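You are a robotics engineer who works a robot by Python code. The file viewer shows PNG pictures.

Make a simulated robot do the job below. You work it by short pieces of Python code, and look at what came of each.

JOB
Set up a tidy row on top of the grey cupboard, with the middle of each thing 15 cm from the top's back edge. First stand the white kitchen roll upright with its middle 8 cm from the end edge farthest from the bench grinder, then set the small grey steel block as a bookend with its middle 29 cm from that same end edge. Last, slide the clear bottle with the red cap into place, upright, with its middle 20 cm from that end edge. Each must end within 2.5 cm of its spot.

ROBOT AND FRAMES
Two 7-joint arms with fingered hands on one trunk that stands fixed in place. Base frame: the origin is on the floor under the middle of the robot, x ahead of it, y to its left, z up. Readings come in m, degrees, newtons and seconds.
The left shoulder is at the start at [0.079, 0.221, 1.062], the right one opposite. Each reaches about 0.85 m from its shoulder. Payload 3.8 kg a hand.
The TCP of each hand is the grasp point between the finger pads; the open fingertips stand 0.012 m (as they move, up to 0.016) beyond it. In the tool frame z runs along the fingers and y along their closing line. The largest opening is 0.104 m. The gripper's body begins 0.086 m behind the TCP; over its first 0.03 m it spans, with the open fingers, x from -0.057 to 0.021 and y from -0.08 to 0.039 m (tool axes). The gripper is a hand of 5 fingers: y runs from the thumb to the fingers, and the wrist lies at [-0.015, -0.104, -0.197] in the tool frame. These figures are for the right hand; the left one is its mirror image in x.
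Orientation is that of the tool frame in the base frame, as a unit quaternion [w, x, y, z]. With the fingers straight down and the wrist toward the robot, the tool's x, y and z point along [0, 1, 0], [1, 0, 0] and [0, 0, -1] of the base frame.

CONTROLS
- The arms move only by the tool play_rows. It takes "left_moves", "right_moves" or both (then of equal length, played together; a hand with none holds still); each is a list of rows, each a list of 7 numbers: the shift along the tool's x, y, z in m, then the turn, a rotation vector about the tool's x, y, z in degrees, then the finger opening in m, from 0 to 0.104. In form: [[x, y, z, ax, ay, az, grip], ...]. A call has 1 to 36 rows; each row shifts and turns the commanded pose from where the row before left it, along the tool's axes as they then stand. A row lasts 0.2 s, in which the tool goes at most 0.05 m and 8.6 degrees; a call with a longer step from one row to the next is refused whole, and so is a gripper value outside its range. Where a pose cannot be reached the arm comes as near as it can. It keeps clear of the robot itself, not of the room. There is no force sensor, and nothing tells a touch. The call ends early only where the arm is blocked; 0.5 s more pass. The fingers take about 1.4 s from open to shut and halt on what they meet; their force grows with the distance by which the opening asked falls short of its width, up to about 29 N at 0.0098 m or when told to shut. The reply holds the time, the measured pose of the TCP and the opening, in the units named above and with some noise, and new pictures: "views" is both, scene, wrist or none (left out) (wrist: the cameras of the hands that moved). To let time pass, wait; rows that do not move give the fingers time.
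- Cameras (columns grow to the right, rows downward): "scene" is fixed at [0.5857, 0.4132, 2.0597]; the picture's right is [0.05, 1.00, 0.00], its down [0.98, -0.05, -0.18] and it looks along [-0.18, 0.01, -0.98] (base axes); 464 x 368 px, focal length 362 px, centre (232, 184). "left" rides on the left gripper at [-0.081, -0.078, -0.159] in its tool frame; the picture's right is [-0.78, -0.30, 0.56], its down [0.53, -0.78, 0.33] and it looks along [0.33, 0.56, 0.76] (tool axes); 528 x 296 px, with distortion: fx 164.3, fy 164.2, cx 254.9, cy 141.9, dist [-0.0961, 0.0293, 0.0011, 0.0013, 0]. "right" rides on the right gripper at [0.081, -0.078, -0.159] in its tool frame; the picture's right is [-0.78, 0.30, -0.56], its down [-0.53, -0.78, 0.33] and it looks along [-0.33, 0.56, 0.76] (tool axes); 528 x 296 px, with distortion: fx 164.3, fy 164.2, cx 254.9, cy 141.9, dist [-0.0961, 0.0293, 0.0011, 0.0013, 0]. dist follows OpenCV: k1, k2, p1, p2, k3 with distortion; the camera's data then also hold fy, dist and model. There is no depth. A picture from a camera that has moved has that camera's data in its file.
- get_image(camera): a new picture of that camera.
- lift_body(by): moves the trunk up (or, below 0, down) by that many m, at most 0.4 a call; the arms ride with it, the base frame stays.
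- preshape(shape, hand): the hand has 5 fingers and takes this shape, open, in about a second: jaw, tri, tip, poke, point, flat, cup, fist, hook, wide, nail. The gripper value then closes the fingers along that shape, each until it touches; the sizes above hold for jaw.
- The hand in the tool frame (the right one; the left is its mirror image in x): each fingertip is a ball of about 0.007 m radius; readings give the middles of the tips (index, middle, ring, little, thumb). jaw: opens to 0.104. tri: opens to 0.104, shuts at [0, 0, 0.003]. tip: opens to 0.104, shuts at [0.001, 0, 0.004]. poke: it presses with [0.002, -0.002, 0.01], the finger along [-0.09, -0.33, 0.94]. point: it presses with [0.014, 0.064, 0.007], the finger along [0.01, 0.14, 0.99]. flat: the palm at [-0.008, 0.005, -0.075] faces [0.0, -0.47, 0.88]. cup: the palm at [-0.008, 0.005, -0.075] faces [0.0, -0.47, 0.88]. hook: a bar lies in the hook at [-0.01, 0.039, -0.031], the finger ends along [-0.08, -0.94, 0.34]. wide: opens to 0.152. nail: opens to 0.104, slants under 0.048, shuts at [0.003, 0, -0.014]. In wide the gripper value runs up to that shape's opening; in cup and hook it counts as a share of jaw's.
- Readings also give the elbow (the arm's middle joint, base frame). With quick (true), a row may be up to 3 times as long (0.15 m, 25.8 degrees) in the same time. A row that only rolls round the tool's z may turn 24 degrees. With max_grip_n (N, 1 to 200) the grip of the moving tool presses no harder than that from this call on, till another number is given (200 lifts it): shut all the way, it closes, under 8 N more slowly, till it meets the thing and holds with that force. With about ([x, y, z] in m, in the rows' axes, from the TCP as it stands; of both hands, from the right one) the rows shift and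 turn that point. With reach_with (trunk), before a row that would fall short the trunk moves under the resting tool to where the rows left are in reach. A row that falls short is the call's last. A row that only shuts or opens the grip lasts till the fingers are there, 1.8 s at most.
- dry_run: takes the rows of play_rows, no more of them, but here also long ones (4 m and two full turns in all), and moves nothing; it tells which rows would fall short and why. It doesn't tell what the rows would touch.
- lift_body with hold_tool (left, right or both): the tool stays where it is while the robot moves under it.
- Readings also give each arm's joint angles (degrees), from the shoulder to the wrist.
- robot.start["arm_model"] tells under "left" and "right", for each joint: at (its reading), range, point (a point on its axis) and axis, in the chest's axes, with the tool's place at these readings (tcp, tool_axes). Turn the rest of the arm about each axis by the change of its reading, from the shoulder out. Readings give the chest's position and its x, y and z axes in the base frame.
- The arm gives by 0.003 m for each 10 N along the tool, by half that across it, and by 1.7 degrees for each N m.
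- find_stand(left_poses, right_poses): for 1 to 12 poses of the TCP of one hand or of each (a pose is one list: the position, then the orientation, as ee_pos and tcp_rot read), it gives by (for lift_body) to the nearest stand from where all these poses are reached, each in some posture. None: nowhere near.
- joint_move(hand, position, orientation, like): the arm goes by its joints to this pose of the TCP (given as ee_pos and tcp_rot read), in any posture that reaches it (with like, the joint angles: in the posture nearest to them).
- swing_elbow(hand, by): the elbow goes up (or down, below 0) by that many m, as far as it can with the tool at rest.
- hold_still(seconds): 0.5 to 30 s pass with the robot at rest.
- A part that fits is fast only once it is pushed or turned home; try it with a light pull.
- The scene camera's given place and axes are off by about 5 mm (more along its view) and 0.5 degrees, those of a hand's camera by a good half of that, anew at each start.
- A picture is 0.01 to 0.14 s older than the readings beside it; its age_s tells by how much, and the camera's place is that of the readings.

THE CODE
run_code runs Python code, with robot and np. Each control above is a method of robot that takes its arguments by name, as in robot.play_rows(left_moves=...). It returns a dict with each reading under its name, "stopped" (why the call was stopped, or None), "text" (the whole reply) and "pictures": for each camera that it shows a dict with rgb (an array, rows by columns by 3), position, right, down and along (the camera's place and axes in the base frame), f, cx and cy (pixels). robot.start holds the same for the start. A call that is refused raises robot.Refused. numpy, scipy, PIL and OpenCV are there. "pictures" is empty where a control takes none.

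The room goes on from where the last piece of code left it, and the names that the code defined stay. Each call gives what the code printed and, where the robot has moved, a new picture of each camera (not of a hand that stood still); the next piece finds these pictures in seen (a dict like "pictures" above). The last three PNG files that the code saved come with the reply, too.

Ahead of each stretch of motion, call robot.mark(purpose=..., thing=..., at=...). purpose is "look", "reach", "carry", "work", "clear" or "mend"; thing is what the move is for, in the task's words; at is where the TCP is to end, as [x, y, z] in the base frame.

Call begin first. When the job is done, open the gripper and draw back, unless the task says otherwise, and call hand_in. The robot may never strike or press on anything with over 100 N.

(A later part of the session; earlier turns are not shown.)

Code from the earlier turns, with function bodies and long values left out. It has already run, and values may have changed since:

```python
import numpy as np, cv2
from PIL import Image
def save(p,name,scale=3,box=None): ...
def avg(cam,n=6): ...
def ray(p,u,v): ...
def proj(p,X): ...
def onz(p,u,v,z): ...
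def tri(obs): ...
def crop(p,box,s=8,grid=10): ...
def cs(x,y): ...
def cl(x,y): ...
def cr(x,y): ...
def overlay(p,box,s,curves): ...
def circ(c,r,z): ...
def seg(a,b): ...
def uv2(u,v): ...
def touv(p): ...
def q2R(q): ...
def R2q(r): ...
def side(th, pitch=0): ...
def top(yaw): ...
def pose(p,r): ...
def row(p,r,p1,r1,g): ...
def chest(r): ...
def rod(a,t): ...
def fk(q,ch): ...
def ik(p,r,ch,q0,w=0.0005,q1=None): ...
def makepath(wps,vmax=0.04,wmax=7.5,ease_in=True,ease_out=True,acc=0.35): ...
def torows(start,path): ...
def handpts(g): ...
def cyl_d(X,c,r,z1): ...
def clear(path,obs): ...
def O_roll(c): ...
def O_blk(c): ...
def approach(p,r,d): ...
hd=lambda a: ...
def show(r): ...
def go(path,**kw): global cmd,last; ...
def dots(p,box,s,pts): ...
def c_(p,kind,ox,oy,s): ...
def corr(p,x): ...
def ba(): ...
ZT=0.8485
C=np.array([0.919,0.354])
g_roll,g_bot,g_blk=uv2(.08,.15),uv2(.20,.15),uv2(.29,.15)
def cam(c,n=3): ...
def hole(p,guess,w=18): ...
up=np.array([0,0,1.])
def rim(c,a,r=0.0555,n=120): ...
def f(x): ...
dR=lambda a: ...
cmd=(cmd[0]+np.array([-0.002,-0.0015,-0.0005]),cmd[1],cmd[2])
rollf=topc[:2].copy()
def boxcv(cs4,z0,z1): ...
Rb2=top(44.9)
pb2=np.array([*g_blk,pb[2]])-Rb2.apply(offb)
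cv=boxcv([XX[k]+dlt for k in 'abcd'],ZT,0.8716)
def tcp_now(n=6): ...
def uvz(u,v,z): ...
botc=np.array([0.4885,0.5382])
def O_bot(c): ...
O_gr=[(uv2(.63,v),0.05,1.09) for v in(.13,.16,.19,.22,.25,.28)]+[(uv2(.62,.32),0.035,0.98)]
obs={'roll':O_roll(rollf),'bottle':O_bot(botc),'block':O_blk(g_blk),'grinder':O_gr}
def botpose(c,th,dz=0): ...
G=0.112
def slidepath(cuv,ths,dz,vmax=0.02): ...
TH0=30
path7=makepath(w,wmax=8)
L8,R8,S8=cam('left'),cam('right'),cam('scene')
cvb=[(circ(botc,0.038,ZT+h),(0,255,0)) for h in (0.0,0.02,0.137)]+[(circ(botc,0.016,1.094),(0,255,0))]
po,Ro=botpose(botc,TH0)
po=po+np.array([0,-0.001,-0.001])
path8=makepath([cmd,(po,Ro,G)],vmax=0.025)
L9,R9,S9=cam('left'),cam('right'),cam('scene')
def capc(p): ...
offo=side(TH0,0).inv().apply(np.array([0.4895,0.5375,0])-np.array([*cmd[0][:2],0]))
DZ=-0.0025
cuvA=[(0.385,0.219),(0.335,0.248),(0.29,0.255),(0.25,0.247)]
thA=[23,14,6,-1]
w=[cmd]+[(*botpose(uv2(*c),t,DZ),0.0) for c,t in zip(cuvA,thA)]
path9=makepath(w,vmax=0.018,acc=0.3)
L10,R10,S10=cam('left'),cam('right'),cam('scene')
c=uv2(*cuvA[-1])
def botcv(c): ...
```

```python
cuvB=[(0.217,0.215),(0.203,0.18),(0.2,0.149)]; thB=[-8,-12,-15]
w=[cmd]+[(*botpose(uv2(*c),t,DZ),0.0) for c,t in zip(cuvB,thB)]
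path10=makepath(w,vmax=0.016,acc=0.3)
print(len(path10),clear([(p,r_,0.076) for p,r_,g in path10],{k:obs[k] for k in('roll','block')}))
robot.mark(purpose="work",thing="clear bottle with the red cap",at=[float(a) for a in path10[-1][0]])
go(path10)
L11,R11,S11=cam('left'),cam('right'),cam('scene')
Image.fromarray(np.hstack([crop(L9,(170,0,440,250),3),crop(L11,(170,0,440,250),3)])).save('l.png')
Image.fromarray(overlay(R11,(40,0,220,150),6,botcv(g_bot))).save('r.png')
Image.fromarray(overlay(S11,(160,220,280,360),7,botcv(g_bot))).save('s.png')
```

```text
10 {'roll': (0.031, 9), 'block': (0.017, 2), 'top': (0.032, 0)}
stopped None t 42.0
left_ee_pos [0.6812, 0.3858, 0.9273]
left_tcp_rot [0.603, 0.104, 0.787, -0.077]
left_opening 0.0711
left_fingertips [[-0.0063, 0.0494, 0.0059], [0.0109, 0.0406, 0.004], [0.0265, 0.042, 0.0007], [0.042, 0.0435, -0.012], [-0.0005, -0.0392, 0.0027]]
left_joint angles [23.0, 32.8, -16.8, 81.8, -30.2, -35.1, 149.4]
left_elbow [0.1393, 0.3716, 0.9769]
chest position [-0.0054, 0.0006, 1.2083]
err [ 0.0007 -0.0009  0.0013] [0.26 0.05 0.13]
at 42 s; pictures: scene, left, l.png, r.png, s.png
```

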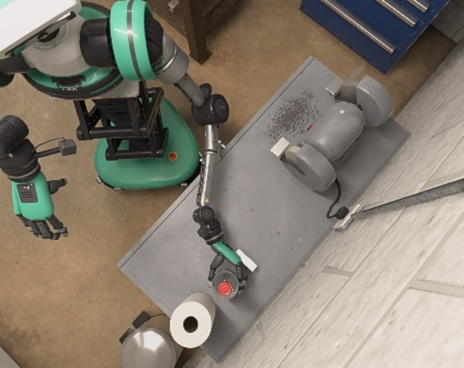

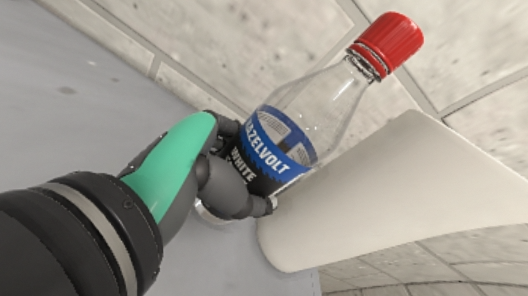

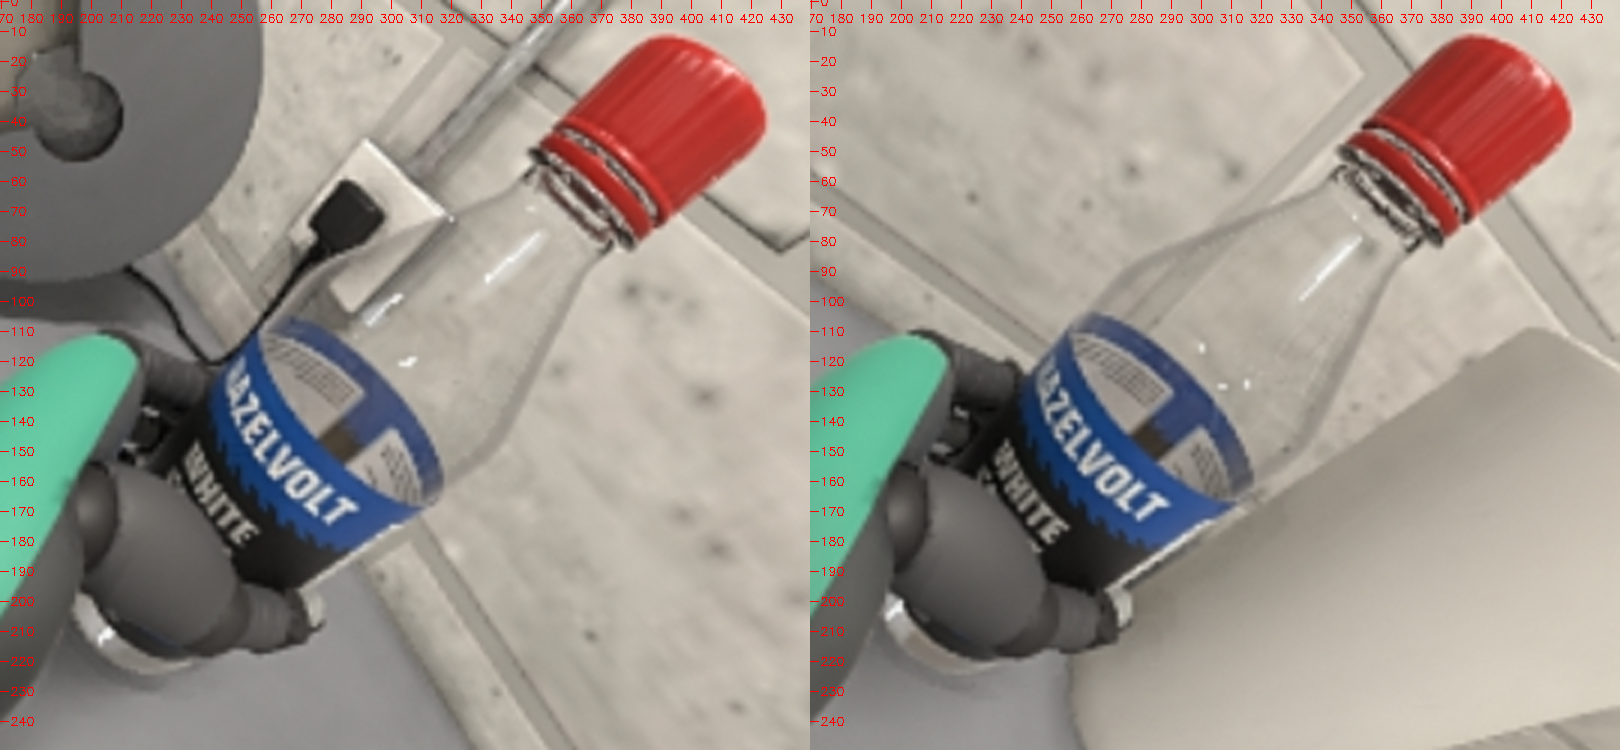

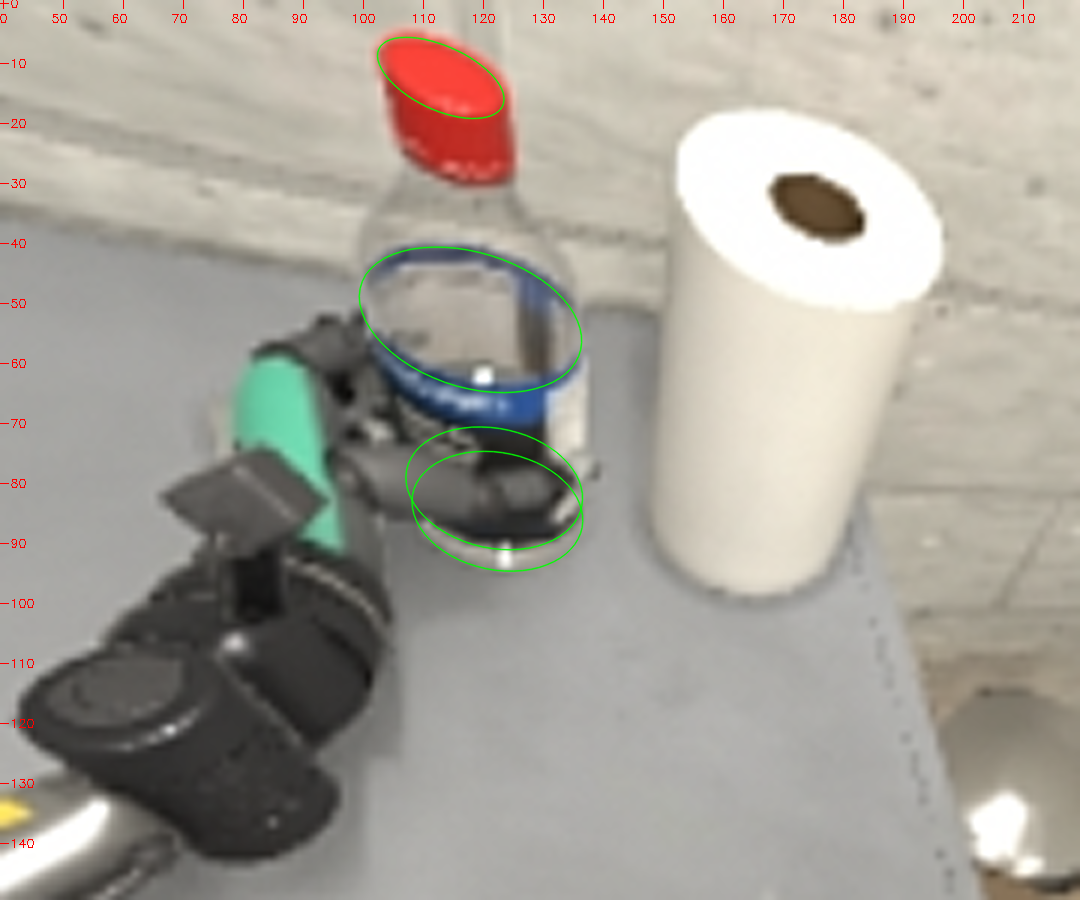

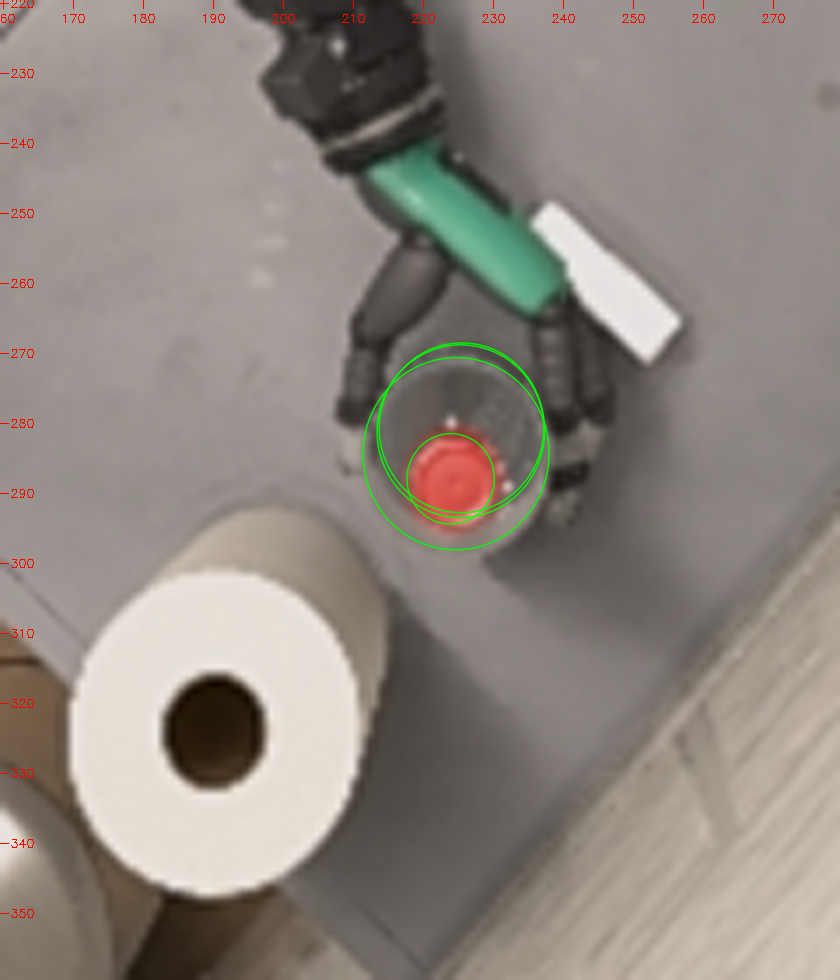

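```python
pe,Re,_=cmd
G=0.108
b1=approach(pe,Re,0.07)+0.002*up
b2=pe-0.17*hd(-8)+0.09*up
path11=makepath([(pe,Re,G),(b1,Re,G),(b2,Re,G)],vmax=0.035,acc=0.3)
print(len(path11),clear(path11,{'roll':O_roll(rollf),'bottle':O_bot(g_bot),'block':O_blk(g_blk),'gr':O_gr}),b2)
robot.mark(purpose="clear",thing="clear bottle with the red cap",at=[float(a) for a in b2])
go([(pe,Re,G)]+path11)
L12,R12,S12=cam('left',4),cam('right',4),cam('scene',4)
ob=[hole(S12,np.array([*g_roll,1.078]),13),hole(R12,np.array([*g_roll,1.078]),20)]
topc,e=tri(ob); print('roll',topc,e,touv(topc))
print('cap',touv(onz(S12,*capc(S12),1.09)))
allcv=botcv(g_bot)+cv[:1]+[(circ(g_roll,0.0555,ZT),(0,0,255)),(circ(g_roll,0.0555,1.0784),(0,0,255)),(seg([*C,ZT],[*uv2(0,.45),ZT]),(255,160,0)),(seg([*C,ZT],[*uv2(.5,0),ZT]),(255,160,0))]
Image.fromarray(overlay(L12,(160,20,480,296),4,allcv)).save('l.png')
Image.fromarray(overlay(R12,(40,0,220,170),6,allcv)).save('r.png')
Image.fromarray(overlay(S12,(110,220,320,368),6,allcv)).save('s.png')
```

```text
9 {'roll': (0.039, 0), 'bottle': (0.013, 0), 'block': (0.019, 1), 'gr': (0.133, 8), 'top': (0.035, 0)} [0.5122 0.4104 1.016 ]
stopped None t 45.5
left_ee_pos [0.5121, 0.4115, 1.0189]
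left_tcp_rot [0.603, 0.103, 0.787, -0.078]
left_opening 0.1075
left_fingertips [[-0.0061, 0.0603, 0.0014], [0.0113, 0.0608, 0.0033], [0.0282, 0.061, -0.0009], [0.0435, 0.0578, -0.0199], [-0.0002, -0.062, 0.0016]]
left_joint angles [-19.8, 47.5, 13.7, 126.4, -13.7, -46.4, 144.8]
left_elbow [-0.0201, 0.4412, 1.0168]
chest position [-0.0054, 0.0009, 1.2087]
err [-0.0001  0.0011  0.0029] [0.1  0.07 0.15]
roll [0.7573 0.299  1.0774] [0.0004, 0.0004] [0.075  0.1534]
cap [0.1992 0.152 ]
at 46 s; pictures: scene, left, l.png, r.png, s.png
```

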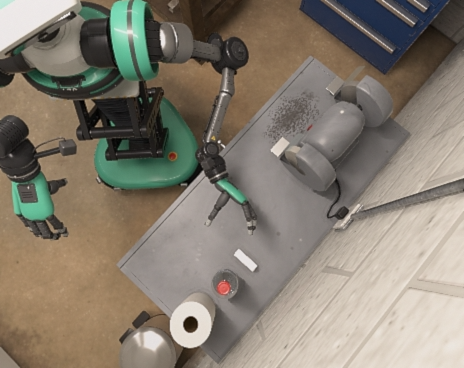

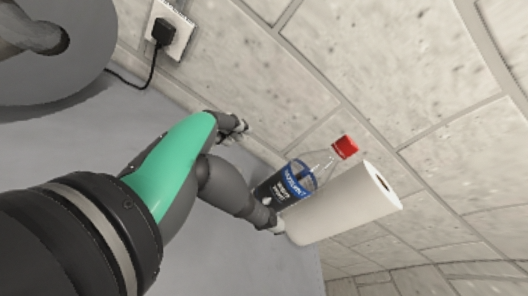

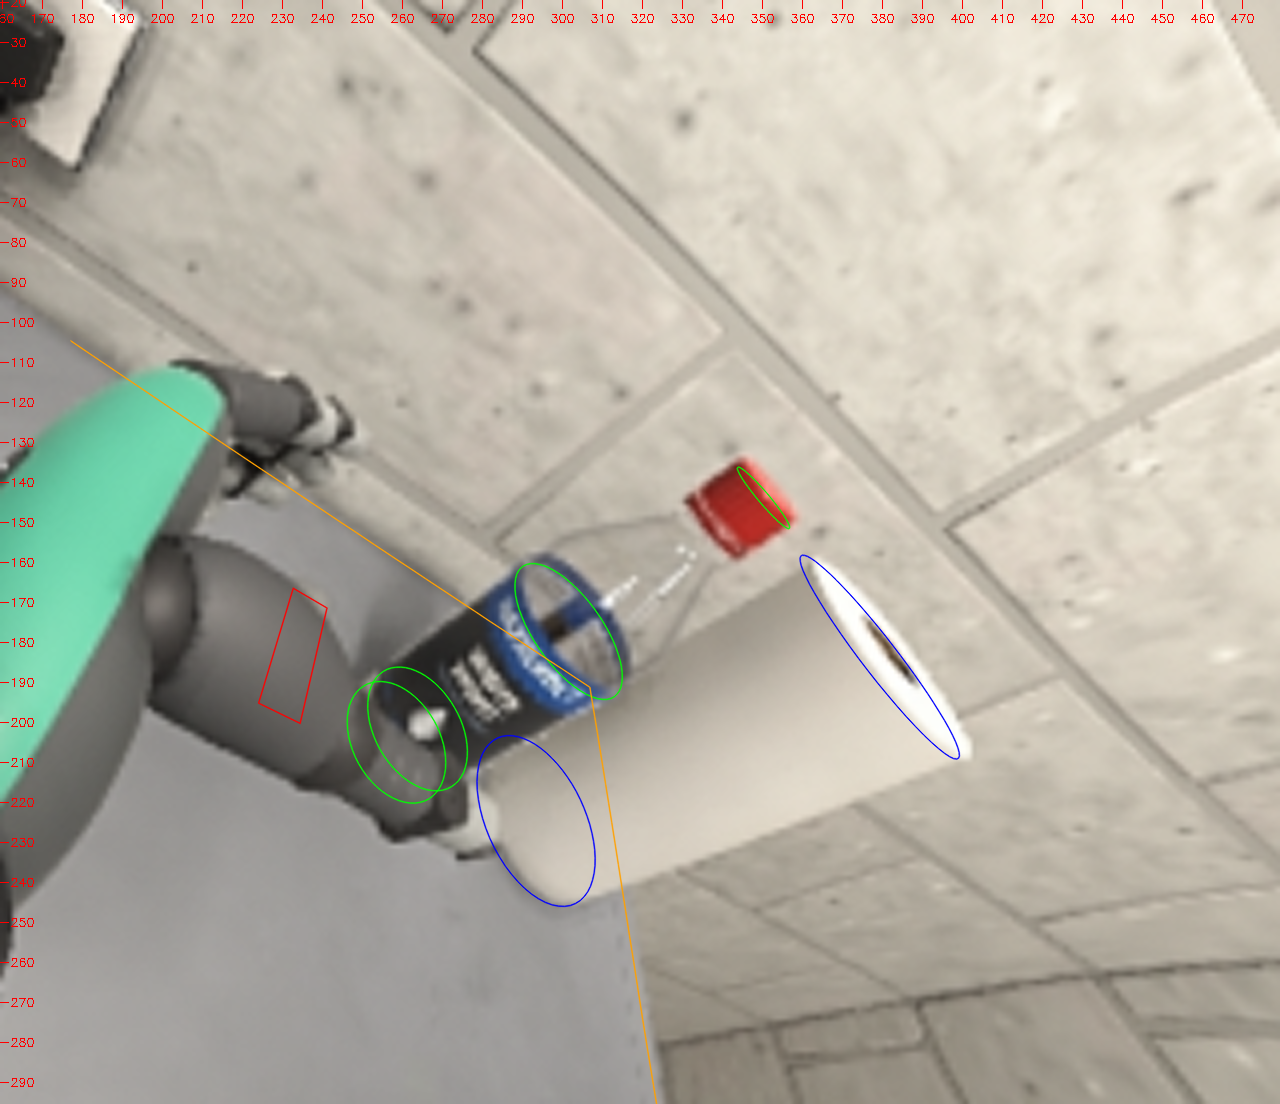

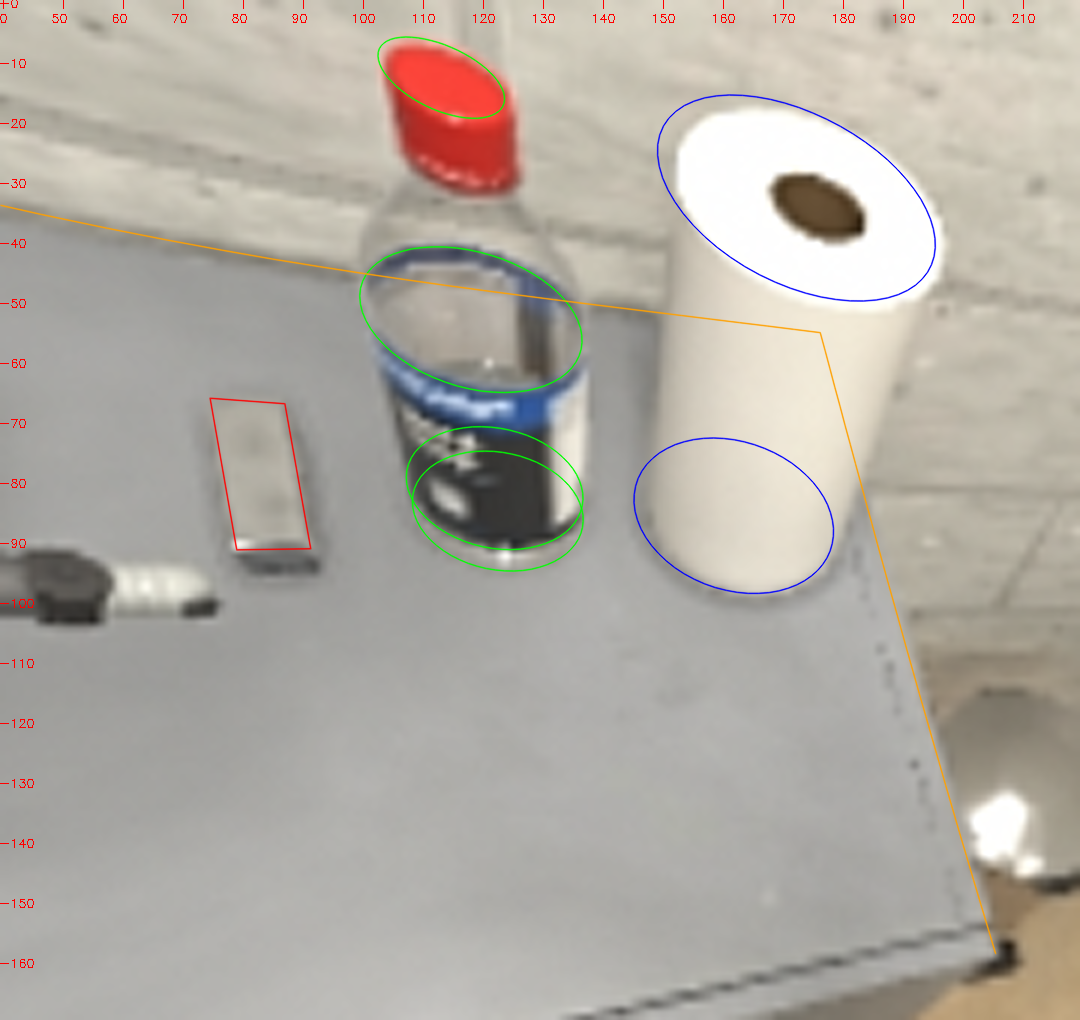

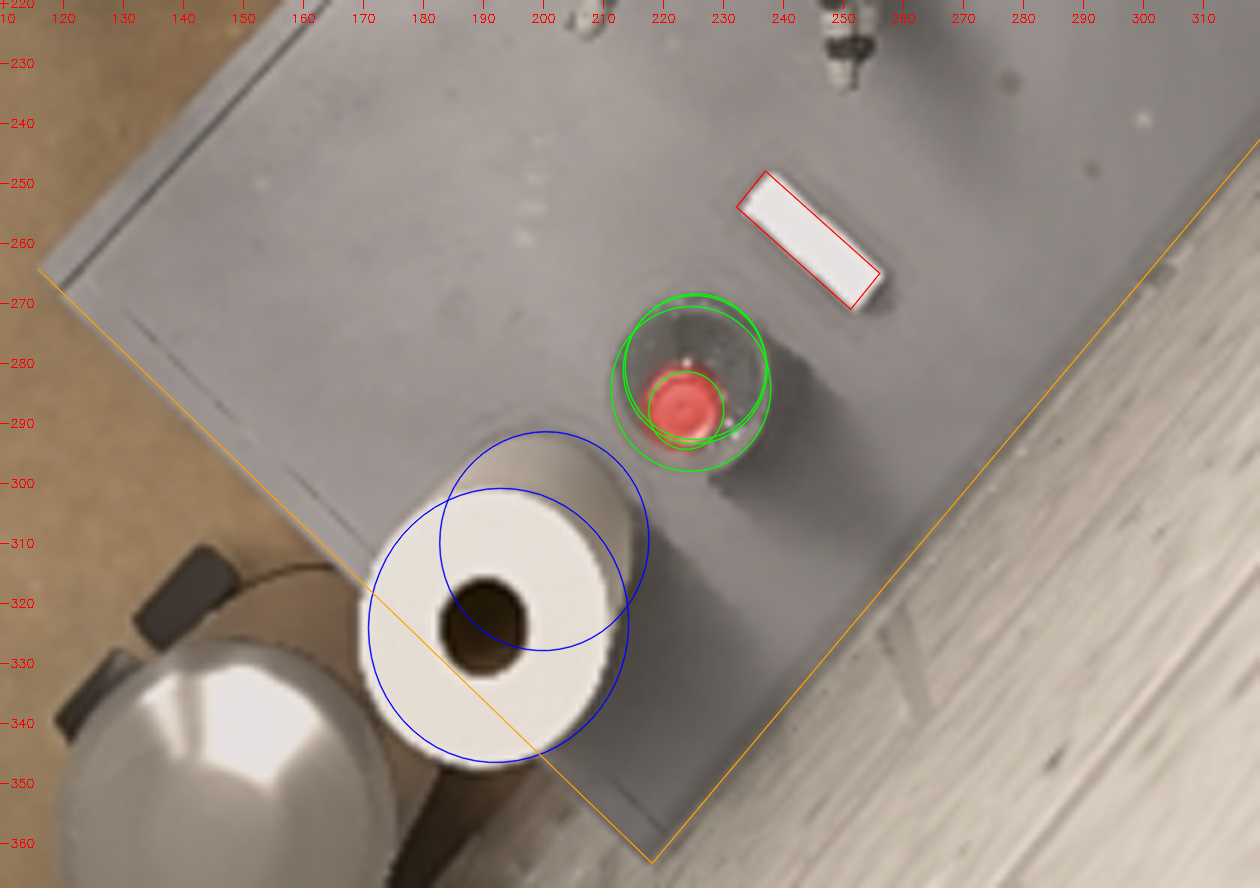

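Request:
hand_in()

```text
Handed in.
```

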